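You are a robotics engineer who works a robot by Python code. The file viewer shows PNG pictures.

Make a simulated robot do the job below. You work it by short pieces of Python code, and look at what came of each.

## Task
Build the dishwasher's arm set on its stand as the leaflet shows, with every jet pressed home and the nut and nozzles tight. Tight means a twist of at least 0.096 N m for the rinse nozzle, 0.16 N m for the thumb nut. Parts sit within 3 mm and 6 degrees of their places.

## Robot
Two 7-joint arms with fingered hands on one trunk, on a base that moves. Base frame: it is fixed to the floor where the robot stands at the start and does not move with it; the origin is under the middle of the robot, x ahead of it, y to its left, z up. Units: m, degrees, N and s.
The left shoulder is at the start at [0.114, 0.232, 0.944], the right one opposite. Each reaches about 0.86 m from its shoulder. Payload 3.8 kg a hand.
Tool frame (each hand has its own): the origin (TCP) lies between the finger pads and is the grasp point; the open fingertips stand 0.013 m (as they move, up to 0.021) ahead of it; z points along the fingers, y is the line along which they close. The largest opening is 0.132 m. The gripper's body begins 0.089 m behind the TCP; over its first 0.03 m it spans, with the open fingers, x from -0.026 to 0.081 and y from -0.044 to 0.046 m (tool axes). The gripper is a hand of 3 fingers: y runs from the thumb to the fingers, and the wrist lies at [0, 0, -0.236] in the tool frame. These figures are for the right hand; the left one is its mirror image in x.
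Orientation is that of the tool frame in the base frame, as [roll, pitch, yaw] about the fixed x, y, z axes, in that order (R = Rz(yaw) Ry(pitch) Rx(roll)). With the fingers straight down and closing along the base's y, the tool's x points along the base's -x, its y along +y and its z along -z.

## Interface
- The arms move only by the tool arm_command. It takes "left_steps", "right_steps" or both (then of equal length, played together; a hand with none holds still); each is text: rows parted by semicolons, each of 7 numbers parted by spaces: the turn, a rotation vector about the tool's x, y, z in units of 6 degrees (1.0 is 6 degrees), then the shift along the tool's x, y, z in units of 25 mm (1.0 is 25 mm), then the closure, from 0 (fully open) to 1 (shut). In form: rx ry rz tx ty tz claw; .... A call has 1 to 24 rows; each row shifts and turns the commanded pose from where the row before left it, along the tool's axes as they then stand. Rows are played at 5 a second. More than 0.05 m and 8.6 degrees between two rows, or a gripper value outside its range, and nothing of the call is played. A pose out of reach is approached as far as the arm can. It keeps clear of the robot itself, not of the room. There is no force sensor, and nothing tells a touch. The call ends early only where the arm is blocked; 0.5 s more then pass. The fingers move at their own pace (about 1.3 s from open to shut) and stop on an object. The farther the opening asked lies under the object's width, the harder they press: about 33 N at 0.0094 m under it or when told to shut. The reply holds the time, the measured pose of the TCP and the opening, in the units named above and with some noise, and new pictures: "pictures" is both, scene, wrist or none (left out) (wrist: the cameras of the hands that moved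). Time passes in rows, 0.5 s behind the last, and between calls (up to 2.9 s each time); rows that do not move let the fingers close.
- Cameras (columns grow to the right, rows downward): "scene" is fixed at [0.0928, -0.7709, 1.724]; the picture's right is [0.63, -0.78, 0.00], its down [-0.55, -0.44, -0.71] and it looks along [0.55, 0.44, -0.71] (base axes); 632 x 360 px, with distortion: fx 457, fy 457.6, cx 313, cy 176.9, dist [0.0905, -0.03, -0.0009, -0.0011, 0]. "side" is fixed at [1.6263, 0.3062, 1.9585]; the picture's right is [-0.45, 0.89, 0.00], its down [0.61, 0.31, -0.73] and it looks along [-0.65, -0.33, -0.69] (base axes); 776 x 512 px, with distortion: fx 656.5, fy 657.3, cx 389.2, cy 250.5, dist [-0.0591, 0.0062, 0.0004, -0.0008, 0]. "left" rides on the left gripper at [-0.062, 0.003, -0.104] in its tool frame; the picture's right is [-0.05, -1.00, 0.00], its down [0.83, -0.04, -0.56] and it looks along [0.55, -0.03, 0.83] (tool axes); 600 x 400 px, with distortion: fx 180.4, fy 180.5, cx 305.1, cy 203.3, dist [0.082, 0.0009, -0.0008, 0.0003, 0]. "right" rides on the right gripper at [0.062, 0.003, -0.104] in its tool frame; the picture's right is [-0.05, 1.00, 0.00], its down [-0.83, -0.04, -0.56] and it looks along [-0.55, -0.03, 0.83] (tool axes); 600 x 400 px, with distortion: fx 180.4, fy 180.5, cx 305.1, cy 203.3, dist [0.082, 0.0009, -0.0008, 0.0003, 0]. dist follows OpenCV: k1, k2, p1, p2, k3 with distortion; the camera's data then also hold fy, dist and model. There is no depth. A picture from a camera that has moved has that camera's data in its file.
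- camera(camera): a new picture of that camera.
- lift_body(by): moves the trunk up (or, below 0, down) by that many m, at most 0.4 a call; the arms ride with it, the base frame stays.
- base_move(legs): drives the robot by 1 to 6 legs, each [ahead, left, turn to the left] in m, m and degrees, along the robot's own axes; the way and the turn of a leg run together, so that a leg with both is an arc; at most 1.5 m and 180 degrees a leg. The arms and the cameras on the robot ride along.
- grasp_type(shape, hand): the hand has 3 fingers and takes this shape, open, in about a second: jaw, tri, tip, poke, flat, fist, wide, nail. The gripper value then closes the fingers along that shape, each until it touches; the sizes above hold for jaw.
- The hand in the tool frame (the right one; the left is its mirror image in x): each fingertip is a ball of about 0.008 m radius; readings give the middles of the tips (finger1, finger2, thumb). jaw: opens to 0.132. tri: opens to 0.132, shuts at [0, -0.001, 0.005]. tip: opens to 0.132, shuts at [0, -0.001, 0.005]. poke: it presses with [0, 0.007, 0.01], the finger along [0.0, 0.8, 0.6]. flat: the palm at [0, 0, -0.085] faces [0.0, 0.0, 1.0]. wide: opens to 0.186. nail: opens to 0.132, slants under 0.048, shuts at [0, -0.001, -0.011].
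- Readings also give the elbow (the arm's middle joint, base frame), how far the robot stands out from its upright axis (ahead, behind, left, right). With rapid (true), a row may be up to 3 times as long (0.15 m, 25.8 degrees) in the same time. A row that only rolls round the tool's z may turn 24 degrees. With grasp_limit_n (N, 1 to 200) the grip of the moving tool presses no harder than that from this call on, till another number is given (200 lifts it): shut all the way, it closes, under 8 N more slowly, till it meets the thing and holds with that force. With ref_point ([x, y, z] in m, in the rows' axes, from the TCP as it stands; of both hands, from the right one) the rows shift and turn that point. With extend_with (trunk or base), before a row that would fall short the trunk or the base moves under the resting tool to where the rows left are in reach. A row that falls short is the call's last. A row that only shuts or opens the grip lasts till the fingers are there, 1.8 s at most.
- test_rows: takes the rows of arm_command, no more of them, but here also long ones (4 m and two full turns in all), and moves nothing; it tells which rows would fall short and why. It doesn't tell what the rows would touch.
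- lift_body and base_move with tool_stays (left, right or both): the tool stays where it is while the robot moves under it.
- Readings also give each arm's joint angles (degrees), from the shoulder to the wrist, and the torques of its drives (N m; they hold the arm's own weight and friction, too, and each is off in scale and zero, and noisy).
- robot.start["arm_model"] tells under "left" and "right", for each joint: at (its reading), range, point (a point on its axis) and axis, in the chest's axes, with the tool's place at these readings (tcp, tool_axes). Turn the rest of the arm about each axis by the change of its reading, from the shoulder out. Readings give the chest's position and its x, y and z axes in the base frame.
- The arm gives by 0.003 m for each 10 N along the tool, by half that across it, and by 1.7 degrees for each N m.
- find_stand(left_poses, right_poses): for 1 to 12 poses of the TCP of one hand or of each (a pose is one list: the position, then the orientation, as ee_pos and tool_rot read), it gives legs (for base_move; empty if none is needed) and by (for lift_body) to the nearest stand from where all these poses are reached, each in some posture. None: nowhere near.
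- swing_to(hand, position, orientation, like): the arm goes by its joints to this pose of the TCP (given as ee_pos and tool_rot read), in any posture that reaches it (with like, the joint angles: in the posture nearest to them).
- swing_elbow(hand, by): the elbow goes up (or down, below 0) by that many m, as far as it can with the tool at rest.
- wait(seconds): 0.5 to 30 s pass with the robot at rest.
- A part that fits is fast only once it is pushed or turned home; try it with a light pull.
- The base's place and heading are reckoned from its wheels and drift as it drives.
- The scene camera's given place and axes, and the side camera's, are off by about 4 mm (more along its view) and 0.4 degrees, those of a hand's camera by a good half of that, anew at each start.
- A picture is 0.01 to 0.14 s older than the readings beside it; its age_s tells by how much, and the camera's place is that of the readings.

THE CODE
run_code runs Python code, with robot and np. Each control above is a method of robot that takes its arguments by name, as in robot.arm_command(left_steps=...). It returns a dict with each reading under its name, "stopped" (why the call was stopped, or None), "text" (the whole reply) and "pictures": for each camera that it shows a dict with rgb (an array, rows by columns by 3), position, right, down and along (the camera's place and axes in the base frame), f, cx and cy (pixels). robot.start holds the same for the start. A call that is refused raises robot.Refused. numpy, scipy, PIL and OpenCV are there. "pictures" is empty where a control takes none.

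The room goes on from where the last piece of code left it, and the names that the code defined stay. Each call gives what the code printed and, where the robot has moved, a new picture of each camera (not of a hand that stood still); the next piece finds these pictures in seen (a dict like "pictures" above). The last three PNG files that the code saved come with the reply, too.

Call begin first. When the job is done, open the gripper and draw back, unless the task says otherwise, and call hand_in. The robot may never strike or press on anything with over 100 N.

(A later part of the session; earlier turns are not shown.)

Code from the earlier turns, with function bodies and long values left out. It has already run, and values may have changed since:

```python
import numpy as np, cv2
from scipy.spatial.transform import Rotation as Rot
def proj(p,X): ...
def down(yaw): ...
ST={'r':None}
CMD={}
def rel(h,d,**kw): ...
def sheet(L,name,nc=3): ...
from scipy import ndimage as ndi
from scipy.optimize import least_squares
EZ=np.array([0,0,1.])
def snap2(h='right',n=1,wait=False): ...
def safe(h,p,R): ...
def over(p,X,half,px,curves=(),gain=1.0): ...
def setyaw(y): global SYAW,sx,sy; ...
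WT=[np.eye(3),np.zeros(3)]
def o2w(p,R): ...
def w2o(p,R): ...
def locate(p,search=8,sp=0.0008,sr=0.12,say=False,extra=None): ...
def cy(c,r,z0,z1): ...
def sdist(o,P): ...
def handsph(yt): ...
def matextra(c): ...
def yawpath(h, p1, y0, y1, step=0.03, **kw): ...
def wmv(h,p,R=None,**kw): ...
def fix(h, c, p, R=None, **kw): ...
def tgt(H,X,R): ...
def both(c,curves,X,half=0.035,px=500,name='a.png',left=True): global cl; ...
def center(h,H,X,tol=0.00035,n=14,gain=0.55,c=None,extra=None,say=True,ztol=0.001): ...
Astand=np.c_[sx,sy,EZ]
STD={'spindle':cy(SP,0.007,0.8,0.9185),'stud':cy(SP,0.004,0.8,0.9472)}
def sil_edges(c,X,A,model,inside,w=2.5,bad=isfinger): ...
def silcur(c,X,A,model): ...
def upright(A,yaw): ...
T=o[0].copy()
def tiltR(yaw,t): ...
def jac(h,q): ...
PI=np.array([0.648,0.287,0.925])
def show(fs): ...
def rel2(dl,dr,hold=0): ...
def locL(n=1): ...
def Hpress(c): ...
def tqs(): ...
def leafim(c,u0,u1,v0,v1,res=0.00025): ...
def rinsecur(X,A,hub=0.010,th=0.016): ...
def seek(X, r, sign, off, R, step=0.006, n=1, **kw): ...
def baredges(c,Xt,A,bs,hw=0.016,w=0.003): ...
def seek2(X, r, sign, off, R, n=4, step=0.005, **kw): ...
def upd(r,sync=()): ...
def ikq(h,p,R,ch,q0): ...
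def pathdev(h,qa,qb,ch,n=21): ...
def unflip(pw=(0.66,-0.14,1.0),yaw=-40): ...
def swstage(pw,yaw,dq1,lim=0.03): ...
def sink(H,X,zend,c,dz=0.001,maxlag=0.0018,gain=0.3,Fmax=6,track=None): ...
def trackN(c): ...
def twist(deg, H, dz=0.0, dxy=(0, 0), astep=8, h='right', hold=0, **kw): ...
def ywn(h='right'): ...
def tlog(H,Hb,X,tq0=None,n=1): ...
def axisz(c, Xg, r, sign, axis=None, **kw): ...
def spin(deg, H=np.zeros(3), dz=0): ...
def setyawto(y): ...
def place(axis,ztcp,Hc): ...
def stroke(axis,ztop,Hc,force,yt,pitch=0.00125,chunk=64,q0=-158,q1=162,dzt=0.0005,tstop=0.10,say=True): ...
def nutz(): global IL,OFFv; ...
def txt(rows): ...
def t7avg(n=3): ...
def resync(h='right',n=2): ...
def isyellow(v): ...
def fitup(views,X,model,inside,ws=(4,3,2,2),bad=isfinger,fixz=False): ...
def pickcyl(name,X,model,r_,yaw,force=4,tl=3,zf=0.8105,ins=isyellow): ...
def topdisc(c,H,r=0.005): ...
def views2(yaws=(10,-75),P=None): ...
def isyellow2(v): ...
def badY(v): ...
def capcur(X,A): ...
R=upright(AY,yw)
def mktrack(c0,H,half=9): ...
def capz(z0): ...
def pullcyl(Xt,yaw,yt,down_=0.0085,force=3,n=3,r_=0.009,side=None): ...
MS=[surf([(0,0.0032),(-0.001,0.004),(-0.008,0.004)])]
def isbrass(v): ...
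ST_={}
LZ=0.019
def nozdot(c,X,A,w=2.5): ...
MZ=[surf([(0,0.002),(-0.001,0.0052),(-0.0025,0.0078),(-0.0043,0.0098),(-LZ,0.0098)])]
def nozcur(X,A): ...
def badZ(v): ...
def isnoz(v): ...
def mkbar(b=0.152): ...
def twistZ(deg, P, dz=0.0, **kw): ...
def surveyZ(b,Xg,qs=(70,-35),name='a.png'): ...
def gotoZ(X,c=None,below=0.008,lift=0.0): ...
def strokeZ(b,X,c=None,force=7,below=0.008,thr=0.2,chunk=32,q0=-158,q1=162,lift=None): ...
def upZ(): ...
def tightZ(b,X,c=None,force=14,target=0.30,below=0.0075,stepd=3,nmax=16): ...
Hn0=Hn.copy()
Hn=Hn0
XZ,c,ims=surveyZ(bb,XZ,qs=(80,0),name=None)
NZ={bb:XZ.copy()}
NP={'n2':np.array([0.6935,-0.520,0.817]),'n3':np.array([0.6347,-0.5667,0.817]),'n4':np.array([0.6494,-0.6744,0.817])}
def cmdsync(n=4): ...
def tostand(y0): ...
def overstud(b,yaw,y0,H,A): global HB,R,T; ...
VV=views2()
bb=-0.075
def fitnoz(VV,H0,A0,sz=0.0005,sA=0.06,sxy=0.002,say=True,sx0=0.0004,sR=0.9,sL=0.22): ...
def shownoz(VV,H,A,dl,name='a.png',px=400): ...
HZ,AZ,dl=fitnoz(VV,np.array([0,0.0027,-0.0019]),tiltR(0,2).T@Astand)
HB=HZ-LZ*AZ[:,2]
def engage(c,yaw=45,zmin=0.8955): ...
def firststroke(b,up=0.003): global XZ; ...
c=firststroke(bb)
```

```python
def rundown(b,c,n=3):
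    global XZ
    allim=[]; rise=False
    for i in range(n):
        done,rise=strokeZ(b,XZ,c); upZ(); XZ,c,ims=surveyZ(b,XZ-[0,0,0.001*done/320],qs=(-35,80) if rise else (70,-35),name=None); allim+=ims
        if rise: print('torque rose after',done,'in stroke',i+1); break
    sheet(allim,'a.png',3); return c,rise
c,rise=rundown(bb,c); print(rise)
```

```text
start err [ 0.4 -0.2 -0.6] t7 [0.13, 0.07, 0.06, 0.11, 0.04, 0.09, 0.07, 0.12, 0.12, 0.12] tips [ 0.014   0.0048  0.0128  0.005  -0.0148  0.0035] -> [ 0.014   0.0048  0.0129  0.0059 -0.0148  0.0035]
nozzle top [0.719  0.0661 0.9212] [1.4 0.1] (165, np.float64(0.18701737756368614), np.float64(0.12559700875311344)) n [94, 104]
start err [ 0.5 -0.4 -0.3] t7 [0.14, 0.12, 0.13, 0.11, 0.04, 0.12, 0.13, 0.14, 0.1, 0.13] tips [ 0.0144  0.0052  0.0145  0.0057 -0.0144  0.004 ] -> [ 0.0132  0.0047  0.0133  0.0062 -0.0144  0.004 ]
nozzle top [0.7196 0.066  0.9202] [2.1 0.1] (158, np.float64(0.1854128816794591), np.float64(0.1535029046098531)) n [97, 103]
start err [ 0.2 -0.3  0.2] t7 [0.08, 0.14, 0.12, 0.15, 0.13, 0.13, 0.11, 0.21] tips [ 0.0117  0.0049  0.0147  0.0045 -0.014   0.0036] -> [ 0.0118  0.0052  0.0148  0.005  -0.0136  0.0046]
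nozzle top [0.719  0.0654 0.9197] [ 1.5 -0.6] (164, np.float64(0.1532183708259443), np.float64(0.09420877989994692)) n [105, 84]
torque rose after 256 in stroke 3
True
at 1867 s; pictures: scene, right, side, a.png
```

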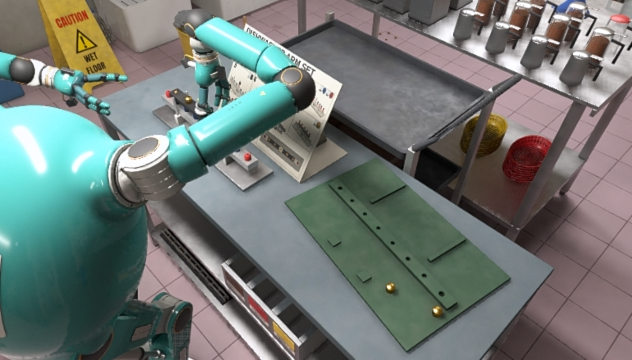

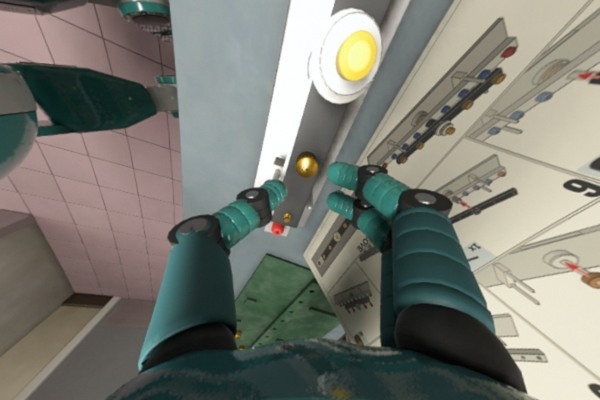

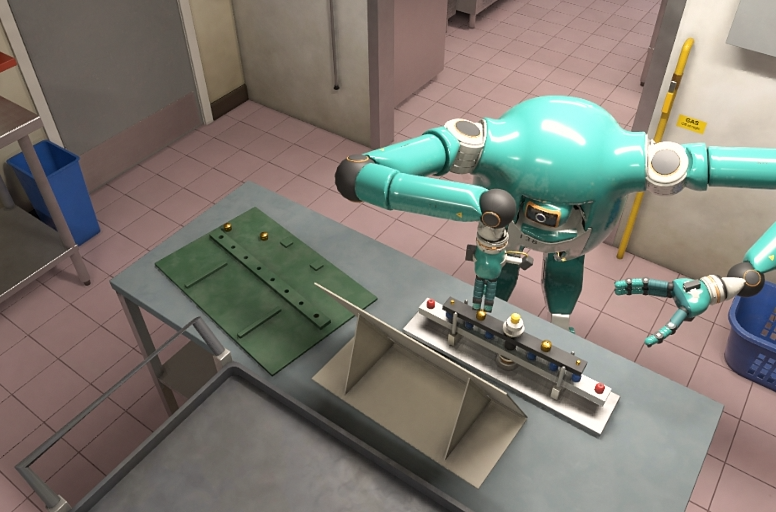

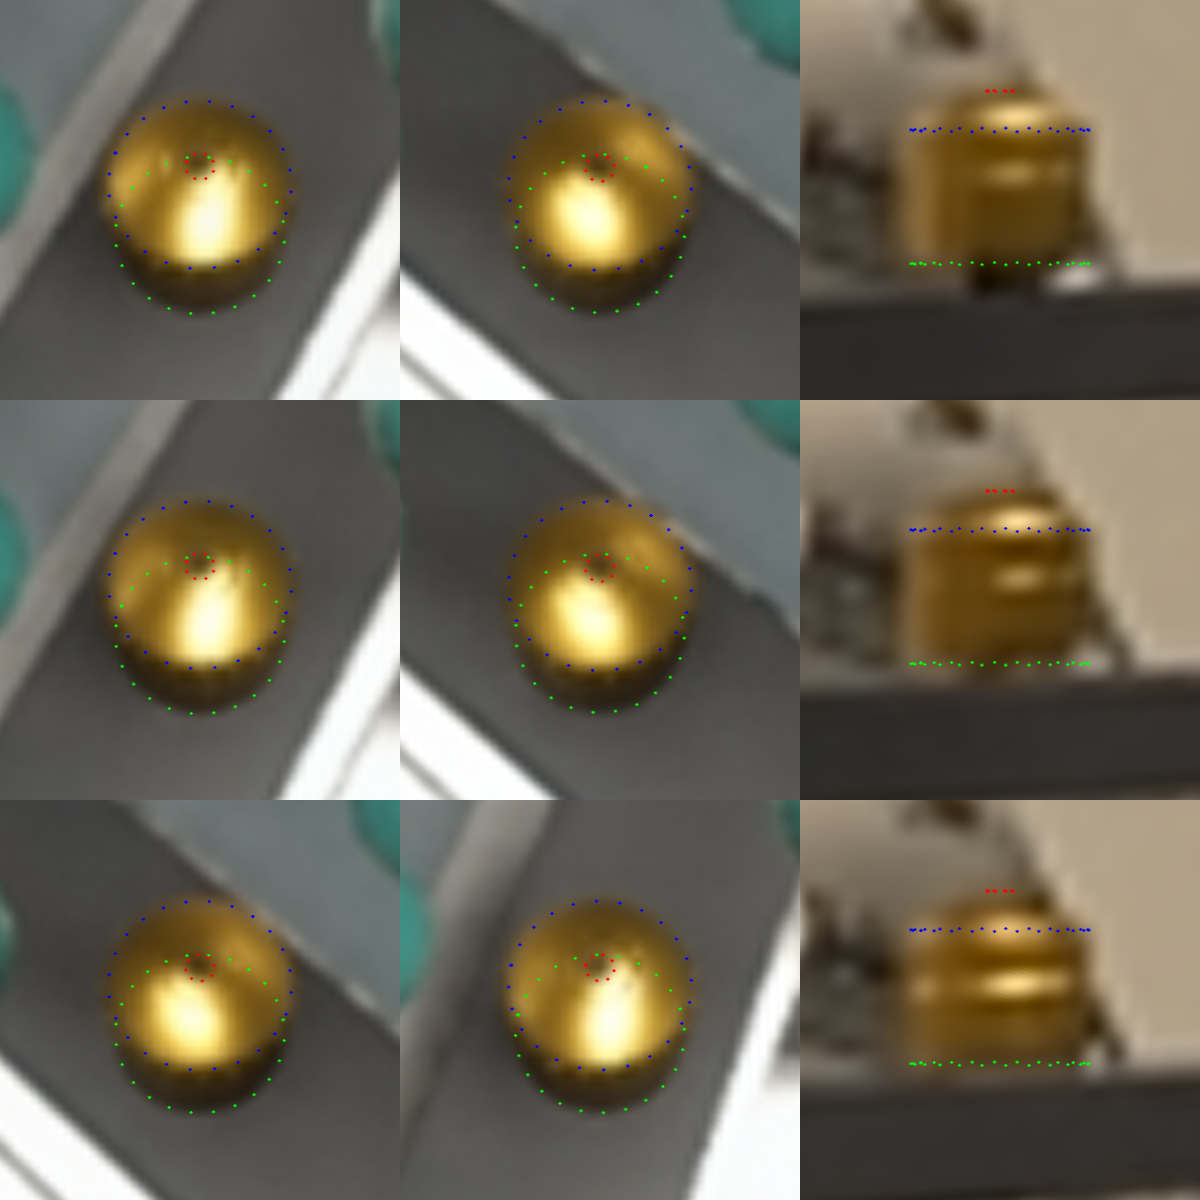

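```python
def finalZ(b,c,target=0.29,nmax=14,force=14,below=0.008):
    global Hn
    Hn=np.array([0.0008,0.0032,0.0048])
    try: t=tightZ(b,XZ,c,below=below,nmax=nmax,target=target,force=force)
    finally: Hn=Hn0
    return t
finalZ(bb,c)
```

```text
free [0.11, 0.11] tips [ 0.0122  0.0149  0.0049 -0.0122  0.0125  0.0034 -0.0001 -0.0136  0.0035]
  q7 88.7 t7 0.16 t56 [-0.2, 0.03] [ 12.2  14.9   4.9 -12.2  12.5   3.4  -0.1 -13.6   3.5]
  q7 91.4 t7 0.22 t56 [-0.37, 0.01] [ 12.   13.4   5.3 -12.2  12.5   3.4  -0.1 -13.6   3.5]
  q7 94.3 t7 0.14 t56 [-0.33, -0.15] [ 12.   13.4   5.3 -12.2  12.5   3.4  -0.1 -13.6   3.5]
  q7 97.5 t7 0.2 t56 [-0.38, -0.04] [ 12.   13.4   5.3 -11.8  12.3   5.3  -0.1 -13.6   3.5]
  q7 99.9 t7 0.15 t56 [-0.36, 0.06] [ 12.   13.4   5.3 -11.8  12.3   5.3  -0.1 -13.6   3.5]
  q7 103.0 t7 0.23 t56 [-0.36, 0.02] [ 12.   13.4   5.3 -12.2  11.2   5.   -0.1 -13.6   3.5]
  q7 106.0 t7 0.24 t56 [-0.42, -0.23] [ 12.   13.4   5.3 -12.2  11.2   5.   -0.1 -13.6   3.5]
  q7 108.8 t7 0.26 t56 [-0.39, -0.13] [ 12.   13.4   5.3 -12.2  11.2   5.   -0.1 -13.6   3.5]
  q7 112.0 t7 0.26 t56 [-0.38, -0.03] [ 12.1  13.4   4.8 -12.4  12.1   5.4  -0.1 -13.6   3.5]
  q7 115.4 t7 0.27 t56 [-0.34, 0.01] [ 12.1  13.4   4.8 -12.4  12.1   5.4  -0.1 -13.6   3.5]
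  q7 117.9 t7 0.27 t56 [-0.49, -0.11] [ 12.1  13.4   4.8 -12.4  12.1   5.4  -0.1 -13.6   3.5]
  q7 120.9 t7 0.28 t56 [-0.51, -0.37] [ 12.1  13.4   4.8 -12.4  12.1   5.4  -0.1 -13.6   3.5]
  q7 123.5 t7 0.3 t56 [-0.62, -0.29] [ 11.9  12.3   5.5 -12.4  12.1   5.4   0.  -14.3   4.1]
wind-up 0.68 deg held [0.23, 0.27]
at 1883 s; pictures: scene, right, side, b.png
```

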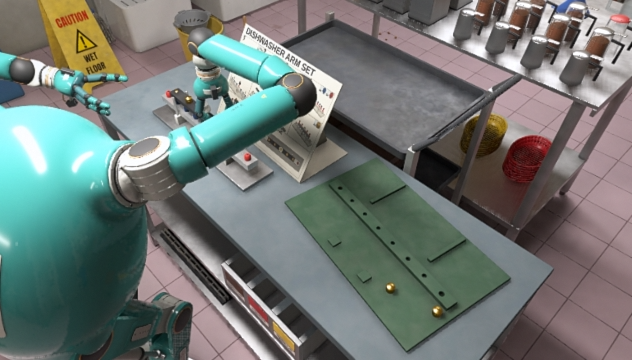

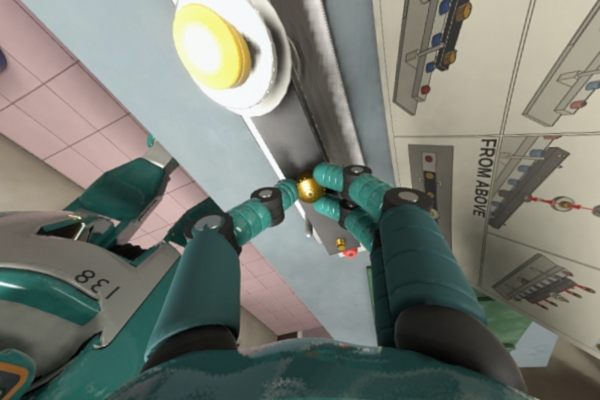

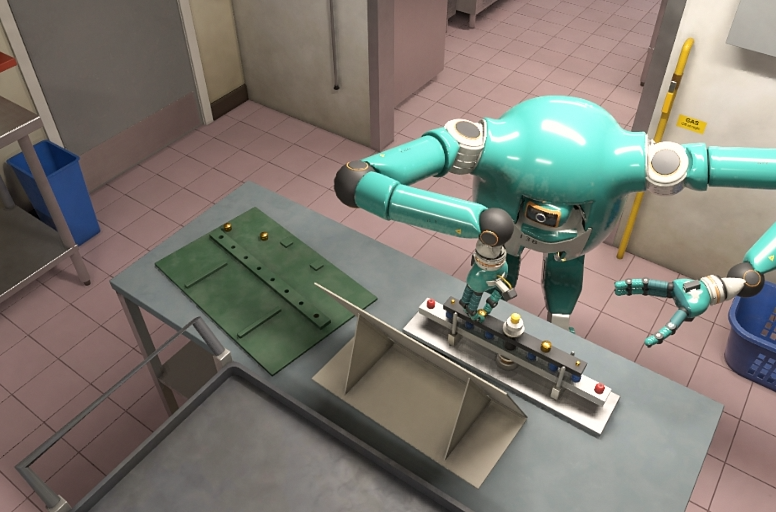

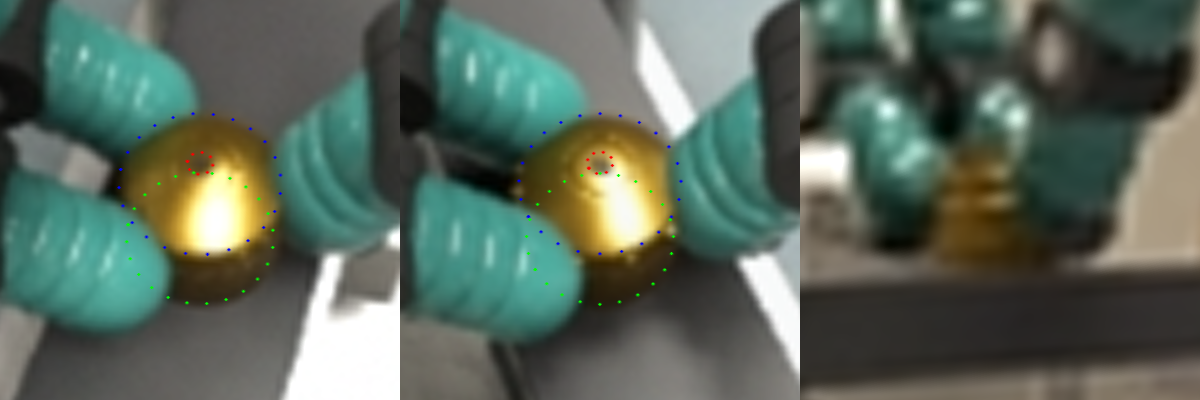

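```python
upZ(); XZ,c,ims=surveyZ(bb,XZ,qs=(80,0),name=None); NZ[bb]=XZ.copy(); STD['N%g'%bb]=cy(XZ,0.01,0.9,0.92)
def tomat(k,yaw):
    w=o2w(*CMD['right'])[0]; wmv('right',[w[0],w[1],1.0],say=False); cmdsync(2)
    if w[1]>0.1: wmv('right',[0.67,0.15,1.005],say=False)
    yawpath('right',[0.69,-0.10,0.995],ywn(),-10,say=False); wmv('right',[0.72,-0.40,0.93],down(-15),say=False); wmv('right',[0.70,-0.53,0.89],down(-15),say=False)
    assert safe('right',*w2o(NP[k]+[0,0,0.06],down(yaw))); wmv('right',NP[k]+[0,0,0.06],down(yaw),step=0.02); cmdsync(4)
    c=locate(snap2(n=2),extra=matextra,say=True); o=fitup([c],NP[k],MZ,isnoz,bad=badZ,fixz=True); print(o); return o[0]
X3=tomat('n3',0)
print(safe('right',*w2o(X3+[0,0,-0.003],tiltR(0,3))))
HZ,AZ,c=pickcyl('n3',X3,MZ,0.010,0,zf=0.8103,ins=isnoz); print(ST['r']['right_joint angles'])
```

```text
nozzle top [0.7188 0.0658 0.9194] [ 1.3 -0.3] (164, np.float64(0.13650338627166472), np.float64(0.07358677363504804)) n [86, 117]
cmdsync [ 3.5 -0.2  4.8]
right t=1897.9 p=[ 0.6355 -0.5685  0.8773] rpy=[-179.6   -0.1 -179.8] open=0.0279 q=[99.9, 142.3, -105.3, 85.5, 115.2, -72.4, -113.4] err_mm=[ 0.4 -0.4  0.5] errdeg=[-0.4  0.1  0.2]
cmdsync [-0.1 -0.8  0.8]
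loc right n 3 res 0.09 dev mm [ 1.3 -0.3  0.2] deg [-0.04 -0.03  0.  ] tcp [ 0.6357 -0.5681  0.8776]
(array([ 0.6343, -0.5668,  0.817 ]), 58, np.float64(0.11292644531533716), np.float64(0.01408671385930929))
True
lm 3 edges 45 seen off [-0.1  0.3] e [ -1.9  -1.1 -24. ] vs cmd 0.0
lm 3 edges 45 seen off [0.  0.3] e [ -0.4  -1.5 -11.2] vs cmd -0.7
lm 3 edges 16 seen off [-0.1  0.1] e [-0.5  0.9 -5.7] vs cmd -1.0
poor fit
lm 3 edges 11 seen off [0. 0.] e [ 0.3 -0.3 -0.7] vs cmd -0.3
tips [ 0.0151  0.0059  0.0156  0.0055 -0.013   0.0035] 0.0117 H [-3.4  4.8 -1. ] was [-0.3  1.8 -1.2]
fit H [-3.52  4.4  -0.82] axis [-0.239  0.032 -0.971] lean 13.9 n [29] med 0.08 dil [-0.22] left du [0. 0.]
tips [ 0.0151  0.0059  0.0156  0.0055 -0.012   0.0039] 0.0122
[104.2, 140.3, -112.4, 82.1, 117.9, -71.0, -116.8]
at 1909 s; pictures: scene, right, side, a.png
```

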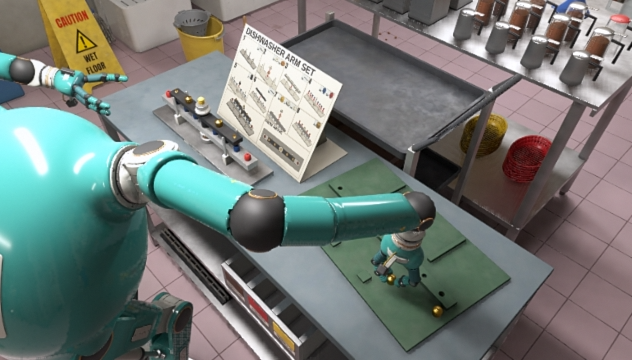

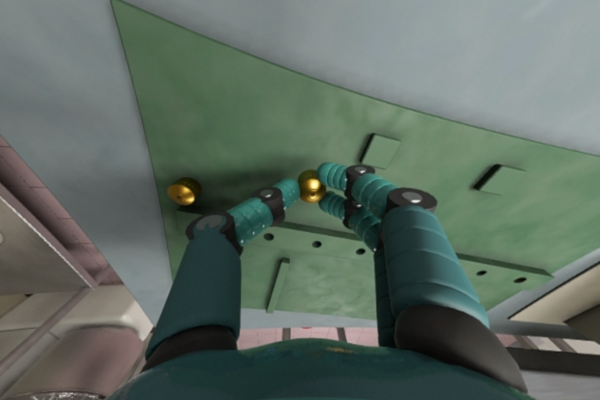

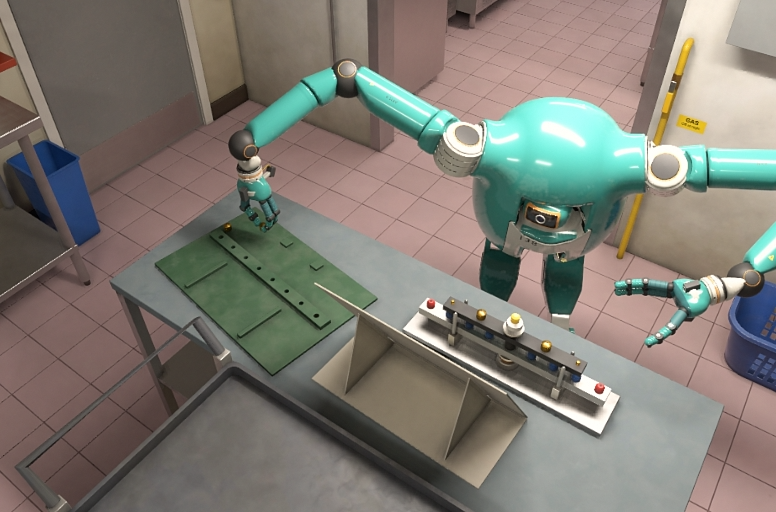

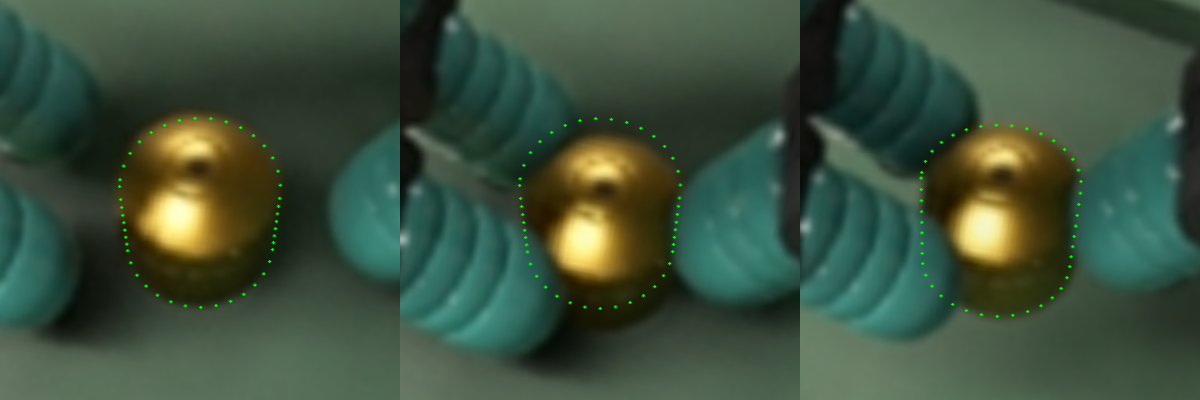

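```python
tostand(0); VV=views2(P=PI+[0,0,0.006])
HZ,AZ,dl=fitnoz(VV,np.array([0,0.0045,-0.001]),tiltR(0,2).T@Astand); shownoz(VV,HZ,AZ,dl,px=450); HB=HZ-LZ*AZ[:,2]
```

```text
fit H [-0.23  3.88 -1.21] axis [ 0.022  0.034 -0.999] bottom [-0.64  3.24 17.78] n [69, 38, 73, 55] left dz [-0.  -1.5  0.  -1.5] lat 0.39
at 1923 s; pictures: scene, right, side, a.png
```

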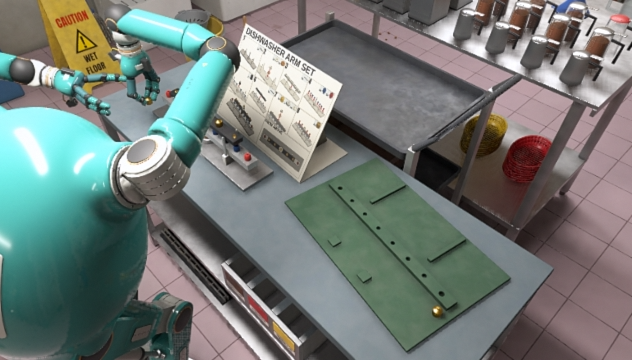

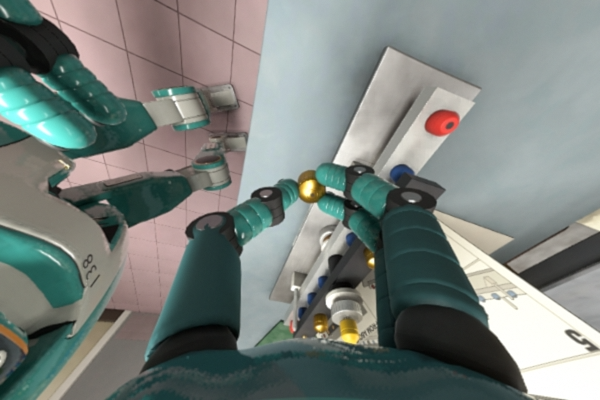

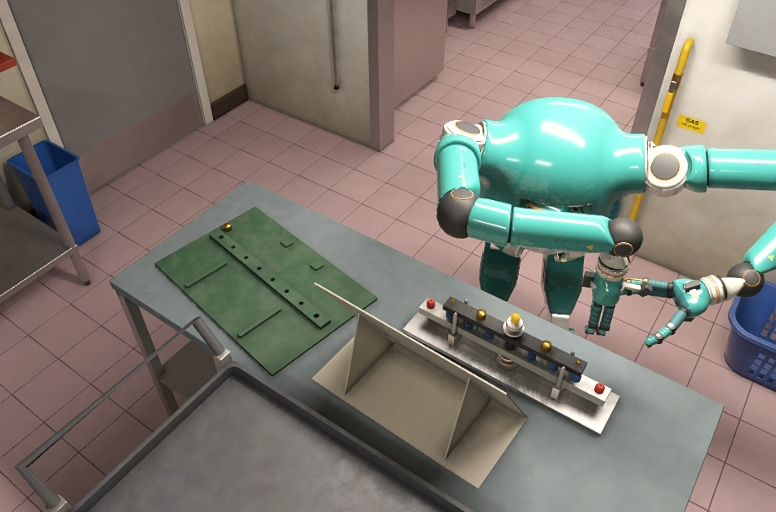

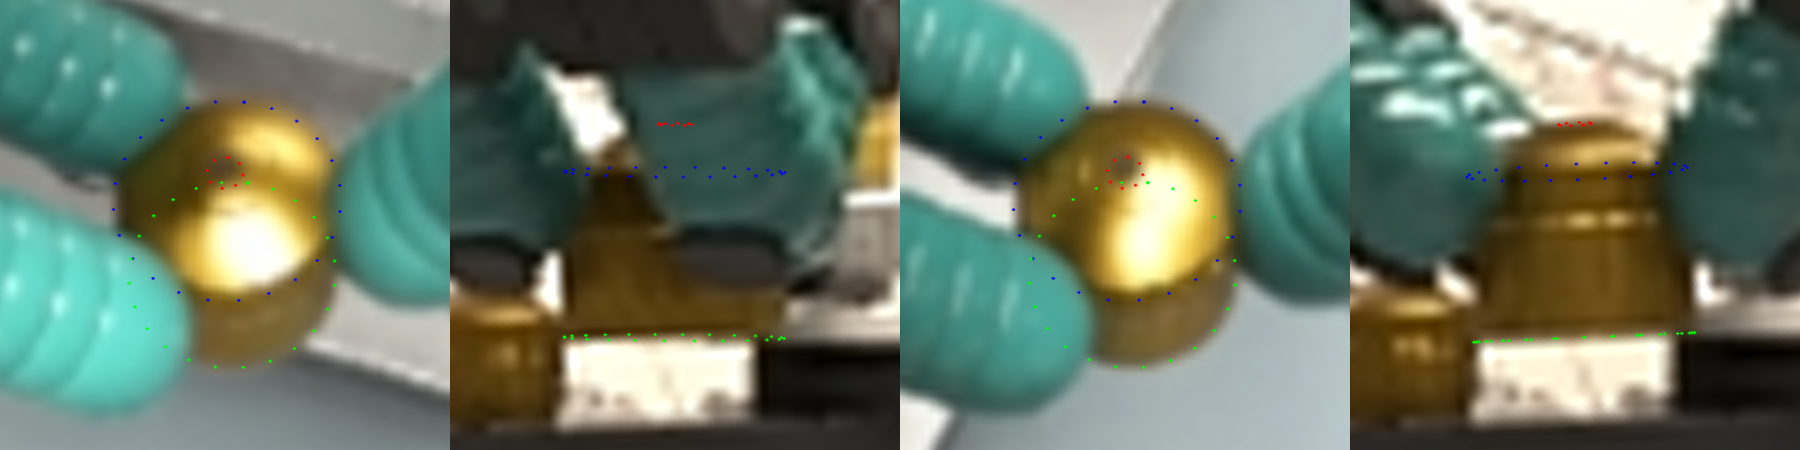

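```python
bb=0.145; ST_[bb]=ST_[bb]+[-0.001,0,-0.001]; c=overstud(bb,45,-75,HZ,AZ)
```

```text
stud [0.7471 0.2844 0.9078] moved [ 1.07 -0.23  0.63] (96, np.float64(0.23003171235835948), np.float64(-0.47031759933440503)) [92, 94, 45]
at 1931 s; pictures: scene, right, side, b.png
```

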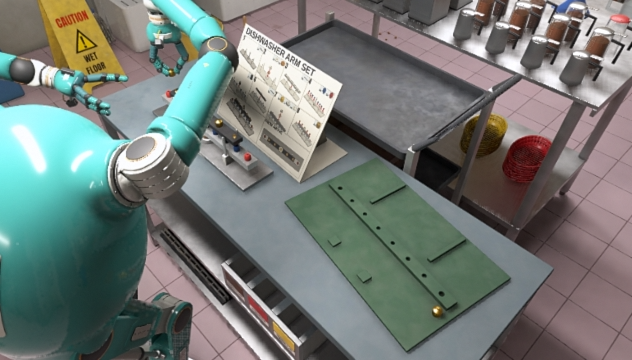

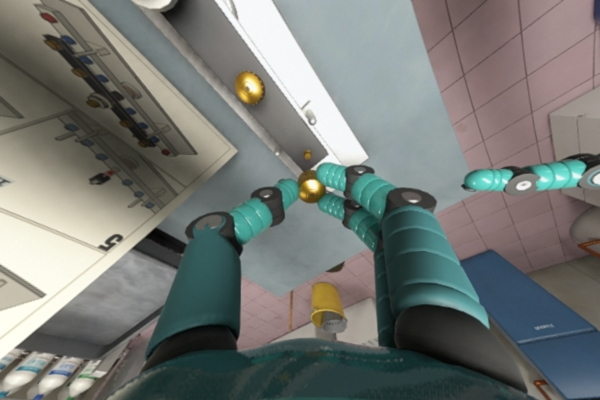

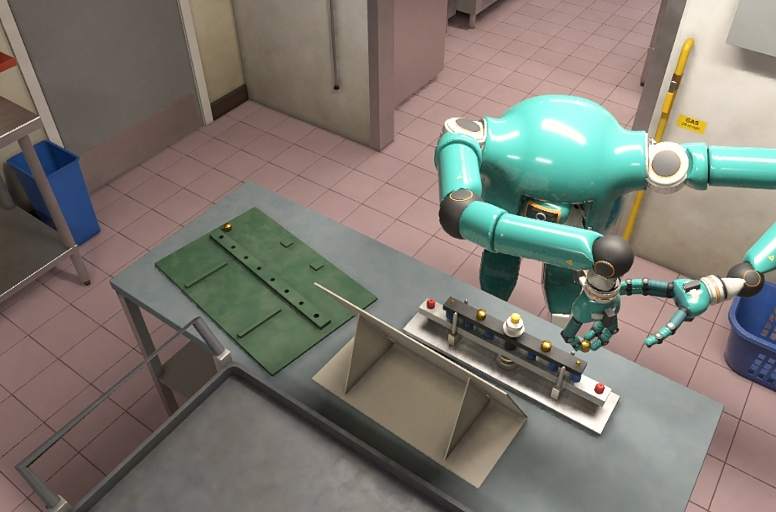

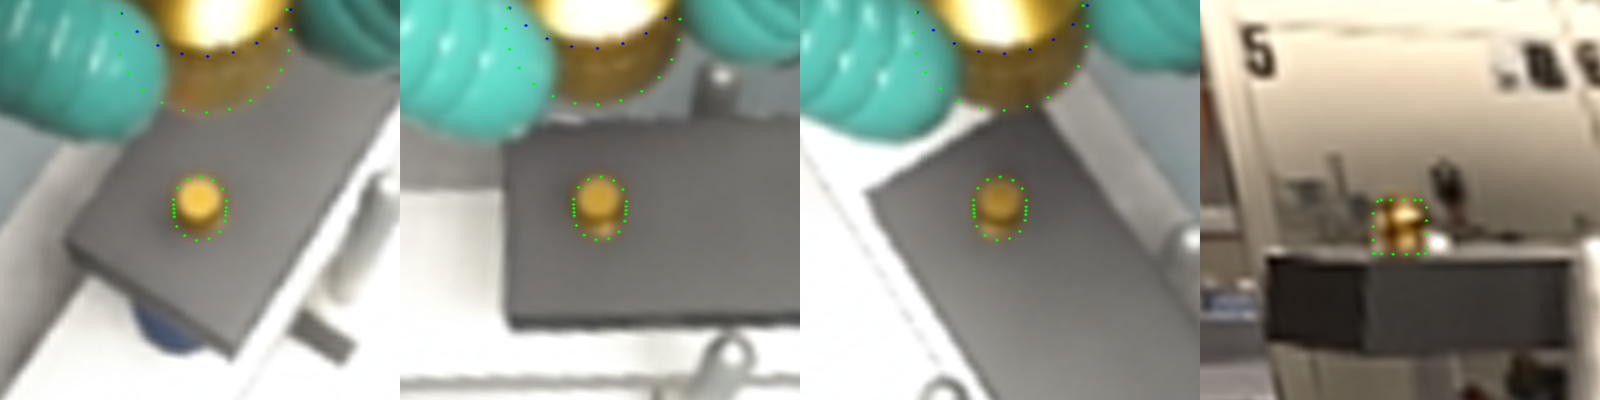

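```python
def engage(c,yaw=45,zmin=0.8955,Fmax=3.2):
    R=upright(AZ,yaw); fix('right',c,tgt(HB,T+[0,0,0.02],R),R,step=0.01,say=False)
    c=center('right',HB,T+[0,0,0.006],tol=0.0009,n=4)
    c=center('right',HB,T+[0,0,0.002],tol=0.00035,n=10,ztol=0.0007,c=c)
    tr=mktrack(c,HZ+[0,0,0.004],8)
    c,ok=sink(HB,T,zmin,c,dz=0.0012,maxlag=0.0028,Fmax=Fmax,gain=0.2,track=tr)
    both(c,nozcur(c['wp']+c['wR']@HZ,c['wR']@AZ),c['wp']+c['wR']@HB+[0,0,0.005],half=0.03)
    return c,ok
c,ok=engage(c,yaw=30,zmin=0.8955,Fmax=2.5)
```

```text
center [1.38, 0.26] err [-0.06 -0.26  0.54] n 43 res 0.09
center [0.26, 0.44, 0.46, 0.49, 0.52, 0.65, 0.75, 0.28] err [-0.1  -0.27  0.49] n 43 res 0.08
  z 0.9086 lag 0.5 lat [0.18 0.25] F [-0.1  0.2 -1.3] fz 1.3 t7 0.090 (0.0, 0.0, 1.0)
  z 0.9073 lag 0.4 lat [0.21 0.2 ] F [-0.2  0.3 -1. ] fz 1.0 t7 0.080 (-0.2, 0.0, 1.0)
  z 0.9061 lag 0.4 lat [0.12 0.1 ] F [ 0.   0.5 -1. ] fz 0.9 t7 0.100 (0.0, 0.0, 0.99)
  z 0.9059 lag 1.3 lat [0.07 0.13] F [ 0.1  0.6 -1.1] fz 1.0 t7 0.090 (0.0, 0.0, 0.99)
  z 0.9043 lag 1.0 lat [0.18 0.35] F [-0.2 -0.3 -1.6] fz 1.8 t7 0.070 (0.0, 0.2, 1.0)
  z 0.9030 lag 0.9 lat [-0.64  0.17] F [-0.1 -0.7 -1.3] fz 1.6 t7 0.110 (0.0, 0.2, 1.0)
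  z 0.9016 lag 0.7 lat [-0.39  0.31] F [-0.1 -0.5 -1.9] fz 2.2 t7 0.050 (0.0, 0.2, 1.0)
  z 0.9000 lag 0.3 lat [-0.12  0.27] F [-0.2 -0.6 -1.7] fz 2.0 t7 0.120 (0.0, 0.0, 0.99)
  z 0.8993 lag 0.8 lat [-0.11  0.43] F [-0.2 -0.5 -1.9] fz 2.1 t7 0.060 (0.0, 0.2, 0.99)
  z 0.8986 lag 1.2 lat [-0.25  0.25] F [-0.4 -1.8 -3.4] fz 4.1 t7 0.120 (0.2, 0.4, 0.99)
  resists
loc left n 33 res 0.22 dev mm [-0.1  2.9  0.5] deg [-0.03 -0.5   0.11] tcp [0.5983 0.3603 0.9418]
at 1942 s; pictures: scene, right, side, a.png
```

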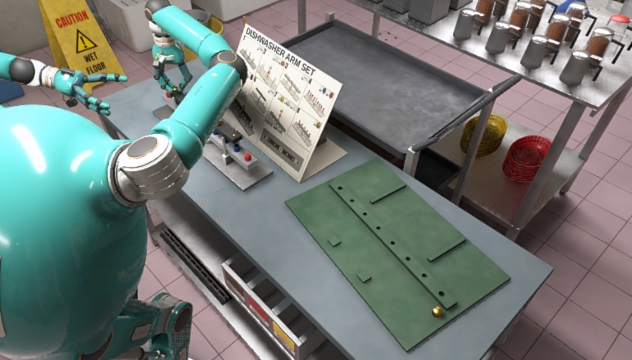

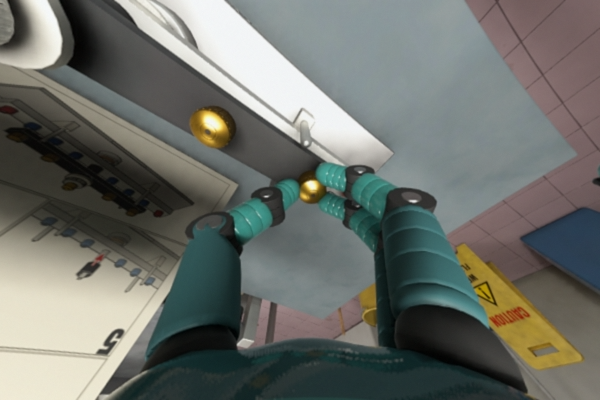

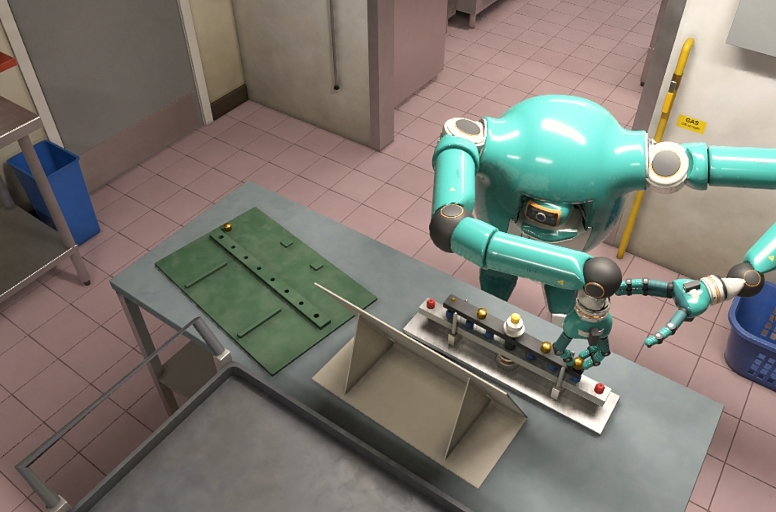

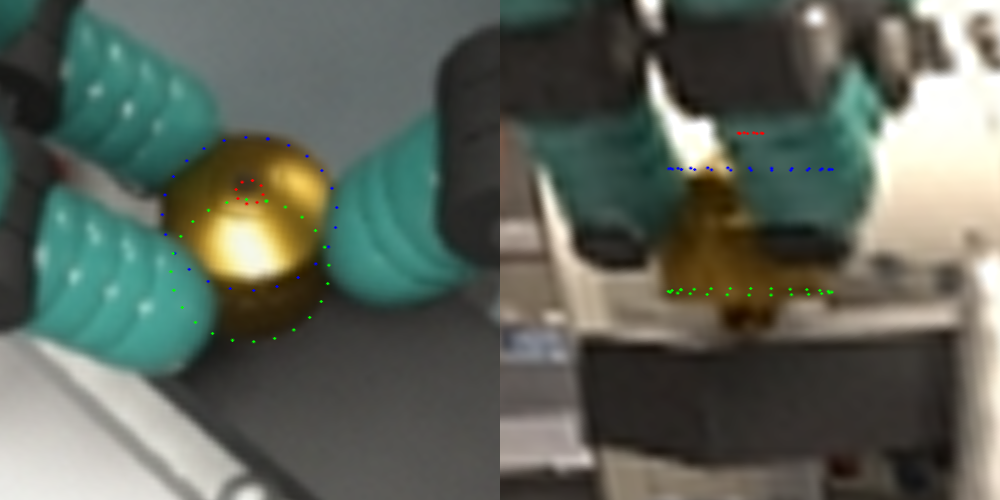

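```python
def pinclear(X,yaw,yt,below=0.008):
    R_=down(yaw); p=tgt(Hn0,X-[0,0,below],R_); Hs=list(handsph(yt))
    for x,s_ in((0.012,1),(-0.012,1),(0,-1)):
        for dx in(-0.003,0.003): Hs.append([x+dx,s_*(yt+0.003),0.005+0.008,0.003])
    Hs=np.array(Hs); P=p+Hs[:,:3]@R_.T
    return min((sdist(o,P)-Hs[:,3]).min() for k,o in STD.items() if k.startswith('pin'))
for z in(0.9135,0.9187,0.9245):
    for yt in(0.0135,0.0195): print(z,yt,' '.join('%d:%.0f'%(y,1000*pinclear(np.r_[T[:2],z],y,yt)) for y in range(-170,171,10)))
print(STD['pin11'])
def firststroke2(b,yend,up=0.006):
    global XZ
    HcZ=HZ-0.007*AZ[:,2]; log=[]
    for d in(20,20): log.append(twistZ(d,HcZ,dz=-0.0001)['right_joint torques'][6])
    tlog(HZ,HB,T)
    log.append(twistZ(24,HcZ,dz=up,dxy=-np.sign(b)*0.0005*sy[:2])['right_joint torques'][6]); c=tlog(HZ,HB,T)
    i0=over(locL(3),c['wp']+c['wR']@HB+[0,0,0.005],0.03,400); rem=(ywn()-yend)%360
    while rem>1:
        d=min(32,rem); rem-=d; log.append(twistZ(d,HcZ,dz=-0.0001)['right_joint torques'][6])
        if log[-1]>0.2: break
    print('t7',log); c=tlog(HZ,HB,T); sheet([i0,over(locL(3),c['wp']+c['wR']@HB+[0,0,0.005],0.03,400),over(c,c['wp']+c['wR']@HB+[0,0,0.005],0.04,400)],'a.png',3); return c
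c=firststroke2(bb,-139)
```

```text
0.9135 0.0135 -170:2 -160:4 -150:5 -140:8 -130:6 -120:4 -110:3 -100:2 -90:3 -80:4 -70:2 -60:0 -50:0 -40:2 -30:4 -20:6 -10:10 0:10 10:7 20:4 30:2 40:2 50:2 60:3 70:2 80:1 90:1 100:2 110:4 120:6 130:6 140:4 150:2 160:1 170:1
0.9135 0.0195 -170:-1 -160:-0 -150:2 -140:5 -130:3 -120:0 -110:-1 -100:-1 -90:1 -80:2 -70:-2 -60:-4 -50:-4 -40:-2 -30:2 -20:5 -10:9 0:9 10:5 20:2 30:-1 40:-3 50:-2 60:0 70:1 80:-2 90:-2 100:-2 110:-0 120:3 130:3 140:-0 150:-2 160:-2 170:-1
0.9187 0.0135 -170:5 -160:7 -150:9 -140:11 -130:10 -120:8 -110:7 -100:5 -90:4 -80:5 -70:3 -60:3 -50:3 -40:3 -30:5 -20:8 -10:11 0:11 10:8 20:6 30:5 40:5 50:5 60:5 70:3 80:3 90:4 100:6 110:7 120:9 130:9 140:7 150:6 160:4 170:3
0.9187 0.0195 -170:1 -160:3 -150:5 -140:8 -130:6 -120:4 -110:2 -100:0 -90:2 -80:3 -70:-1 -60:-3 -50:-3 -40:-1 -30:3 -20:7 -10:11 0:11 10:7 20:3 30:-1 40:-1 50:-1 60:1 70:3 80:-1 90:-1 100:1 110:3 120:5 130:5 140:3 150:1 160:-1 170:-1
0.9245 0.0135 -170:6 -160:9 -150:12 -140:14 -130:12 -120:11 -110:9 -100:7 -90:6 -80:6 -70:5 -60:5 -50:5 -40:5 -30:6 -20:9 -10:12 0:12 10:9 20:7 30:6 40:6 50:6 60:6 70:5 80:5 90:6 100:8 110:9 120:11 130:11 140:9 150:8 160:6 170:5
0.9245 0.0195 -170:3 -160:5 -150:6 -140:9 -130:7 -120:5 -110:4 -100:3 -90:4 -80:5 -70:2 -60:2 -50:2 -40:2 -30:5 -20:8 -10:13 0:12 10:8 20:4 30:2 40:2 50:2 60:3 70:4 80:2 90:2 100:3 110:4 120:7 130:7 140:4 150:3 160:2 170:2
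('c', array([0.768 , 0.2611]), 0.0038, 0.8, 0.9035)
yaw -10 q7 9 n 44 z 0.8979 cmdz 0.8989 lat [0.2 0.8] cmdlat [-1.7 -0.5] t7 0.14 t56 [0.02, 0.04] lag 0.05 op 0.0131 
yaw -34 q7 34 n 43 z 0.9037 cmdz 0.9049 lat [ 0.4 -0.3] cmdlat [-1.8 -1. ] t7 0.05 t56 [0.09, -0.32] lag -0.12 op 0.013 
t7 [0.12, 0.14, 0.05, 0.06, 0.14, 0.13, 0.15]
yaw -139 q7 138 n 55 z 0.9036 cmdz 0.9045 lat [ 1.1 -0. ] cmdlat [-1.8 -1. ] t7 0.15 t56 [-0.09, -0.11] lag 0.16 op 0.0109
at 1949 s; pictures: scene, right, side, a.png
```

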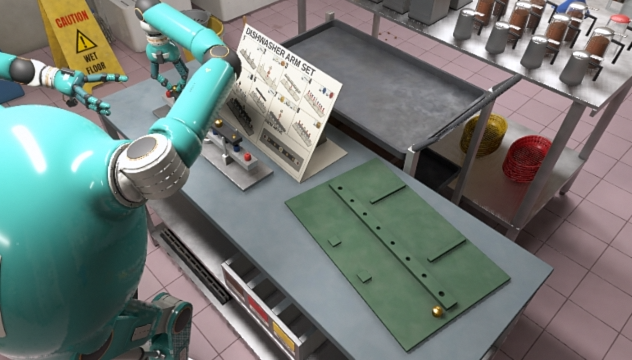

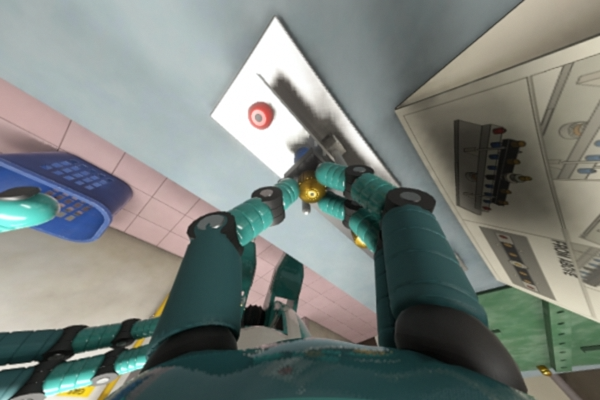

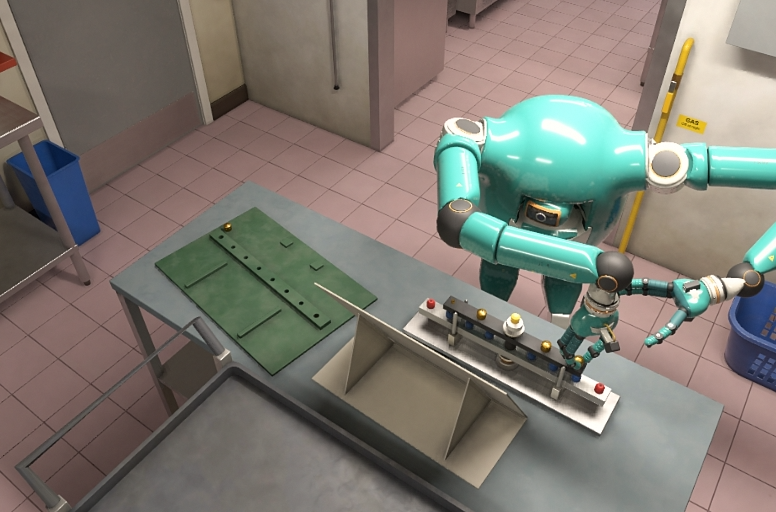

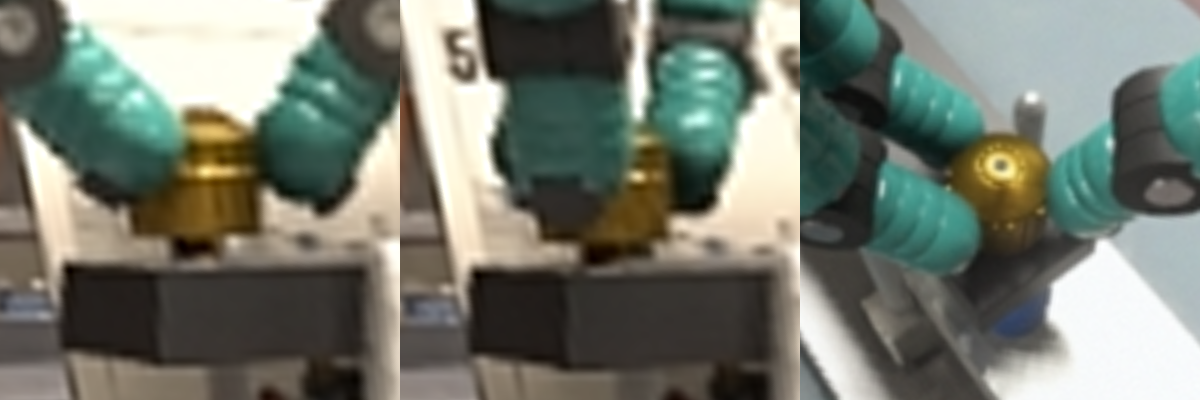

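```python
rel('right',[0,0,-0.003],step=0.002,say=False)
upZ(); wmv('right',o2w(*CMD['right'])[0],down(ywn()),say=False)
XZ,c,ims=surveyZ(bb,np.r_[T[:2],0.918],qs=(80,-10),name='b.png'); NZ[bb]=XZ.copy()
print(safe('right',*w2o(NP['n4']+[0,0,-0.003],tiltR(8,3))))
X4=tomat('n4',8)
print(safe('right',*w2o(X4+[0,0,-0.003],tiltR(8,3))))
```

```text
nozzle top [0.7465 0.2854 0.9175] [-1.8  1.1] (149, np.float64(0.23222536581060868), np.float64(-0.03825848149923134)) n [68, 70]
True
cmdsync [ 2.3  0.7 -0.5]
right t=1968.4 p=[ 0.6533 -0.677   0.8792] rpy=[-179.7   -0.1 -171.5] open=0.0275 q=[112.5, 123.8, -128.7, 41.5, 130.4, -78.6, -148.3] err_mm=[ 3.5 -1.2  2.4] errdeg=[-0.3  0.1  0.5]
cmdsync [ 2.3 -0.2  0.9]
loc right n 0 res 0.00 dev mm [0. 0. 0.] deg [0. 0. 0.] tcp [ 0.6513 -0.6748  0.8777]
(array([ 0.6482, -0.6745,  0.817 ]), 52, np.float64(0.15376416426945874), np.float64(-0.02376600474882992))
True
at 1970 s; pictures: scene, right, side, b.png
```

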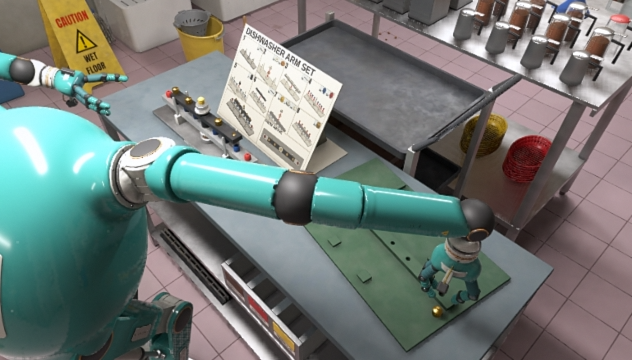

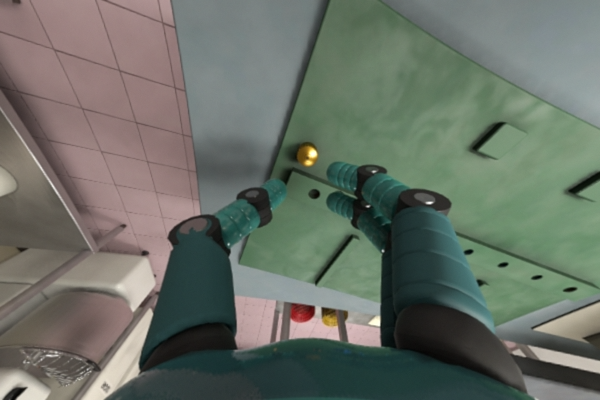

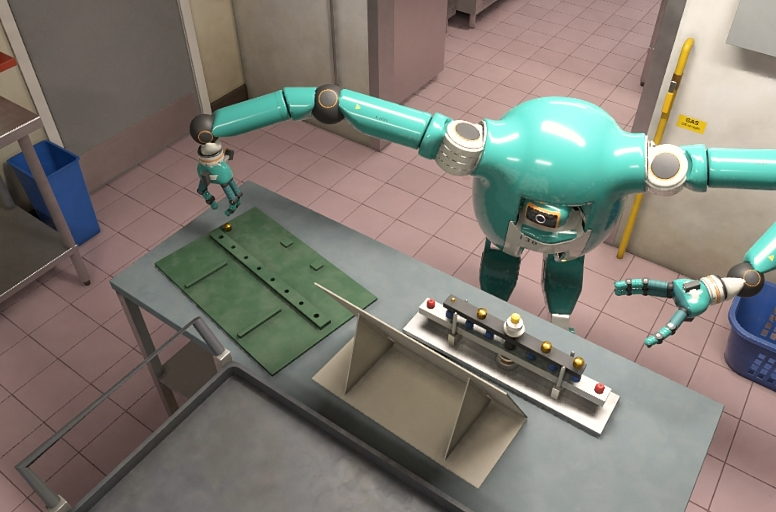

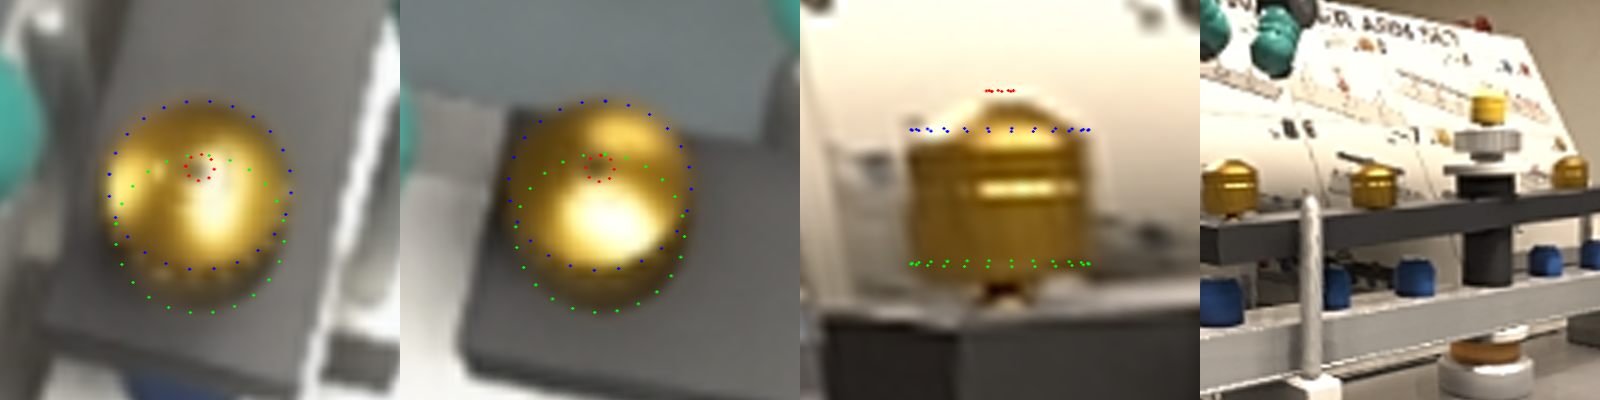

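```python
d_=list(fitup.__defaults__); d_[1]=badZ; fitup.__defaults__=tuple(d_)
HZ,AZ,c=pickcyl('n4',X4,MZ,0.010,6,zf=0.8105,ins=isnoz); print(ST['r']['right_joint angles'])
```

```text
lm 0 edges 60 seen off [-0.3 -0.9] e [  0.5  -1.8 -24.8] vs cmd 1.0
['right hand out of reach, approached as far as the arm can: row 2 (row 2: joint 3, 5 at its end (1 is at the shoulder); short by 0.007 m and 0.0 degrees)']
Traceback (most recent call last):
  File "code200", line 2, in <module>
    HZ,AZ,c=pickcyl('n4',X4,MZ,0.010,6,zf=0.8105,ins=isnoz); print(ST['r']['right_joint angles'])
            ~~~~~~~^^^^^^^^^^^^^^^^^^^^^^^^^^^^^^^^^^^^^^^^
  File "code165", line 11, in pickcyl
    fix('right',c,c['wp']+e*(1 if i<3 else 0.6),R if i==0 else None,step=0.008 if i==0 else 0.004,say=False); c=locate(snap2(n=2),extra=matextra)
    ~~~^^^^^^^^^^^^^^^^^^^^^^^^^^^^^^^^^^^^^^^^^^^^^^^^^^^^^^^^^^^^^^^^^^^^^^^^^^^^^^^^^^^^^^^^^^^^^^^^^^^^^
  File "code43", line 24, in fix
    return mv(h,CMD[h][0]+d,Rn,**kw)
  File "code142", line 5, in upd
    print([l for l in r['text'].split('\n') if 'out of reach' in l]); _upd0(r,('left',) if 'left hand out' in r['text'] else ('right',)); raise RuntimeError('short')
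                                                                                                                                          ^^^^^^^^^^^^^^^^^^^^^^^^^^^
RuntimeError: short
at 1972 s; pictures: scene, right, side
```

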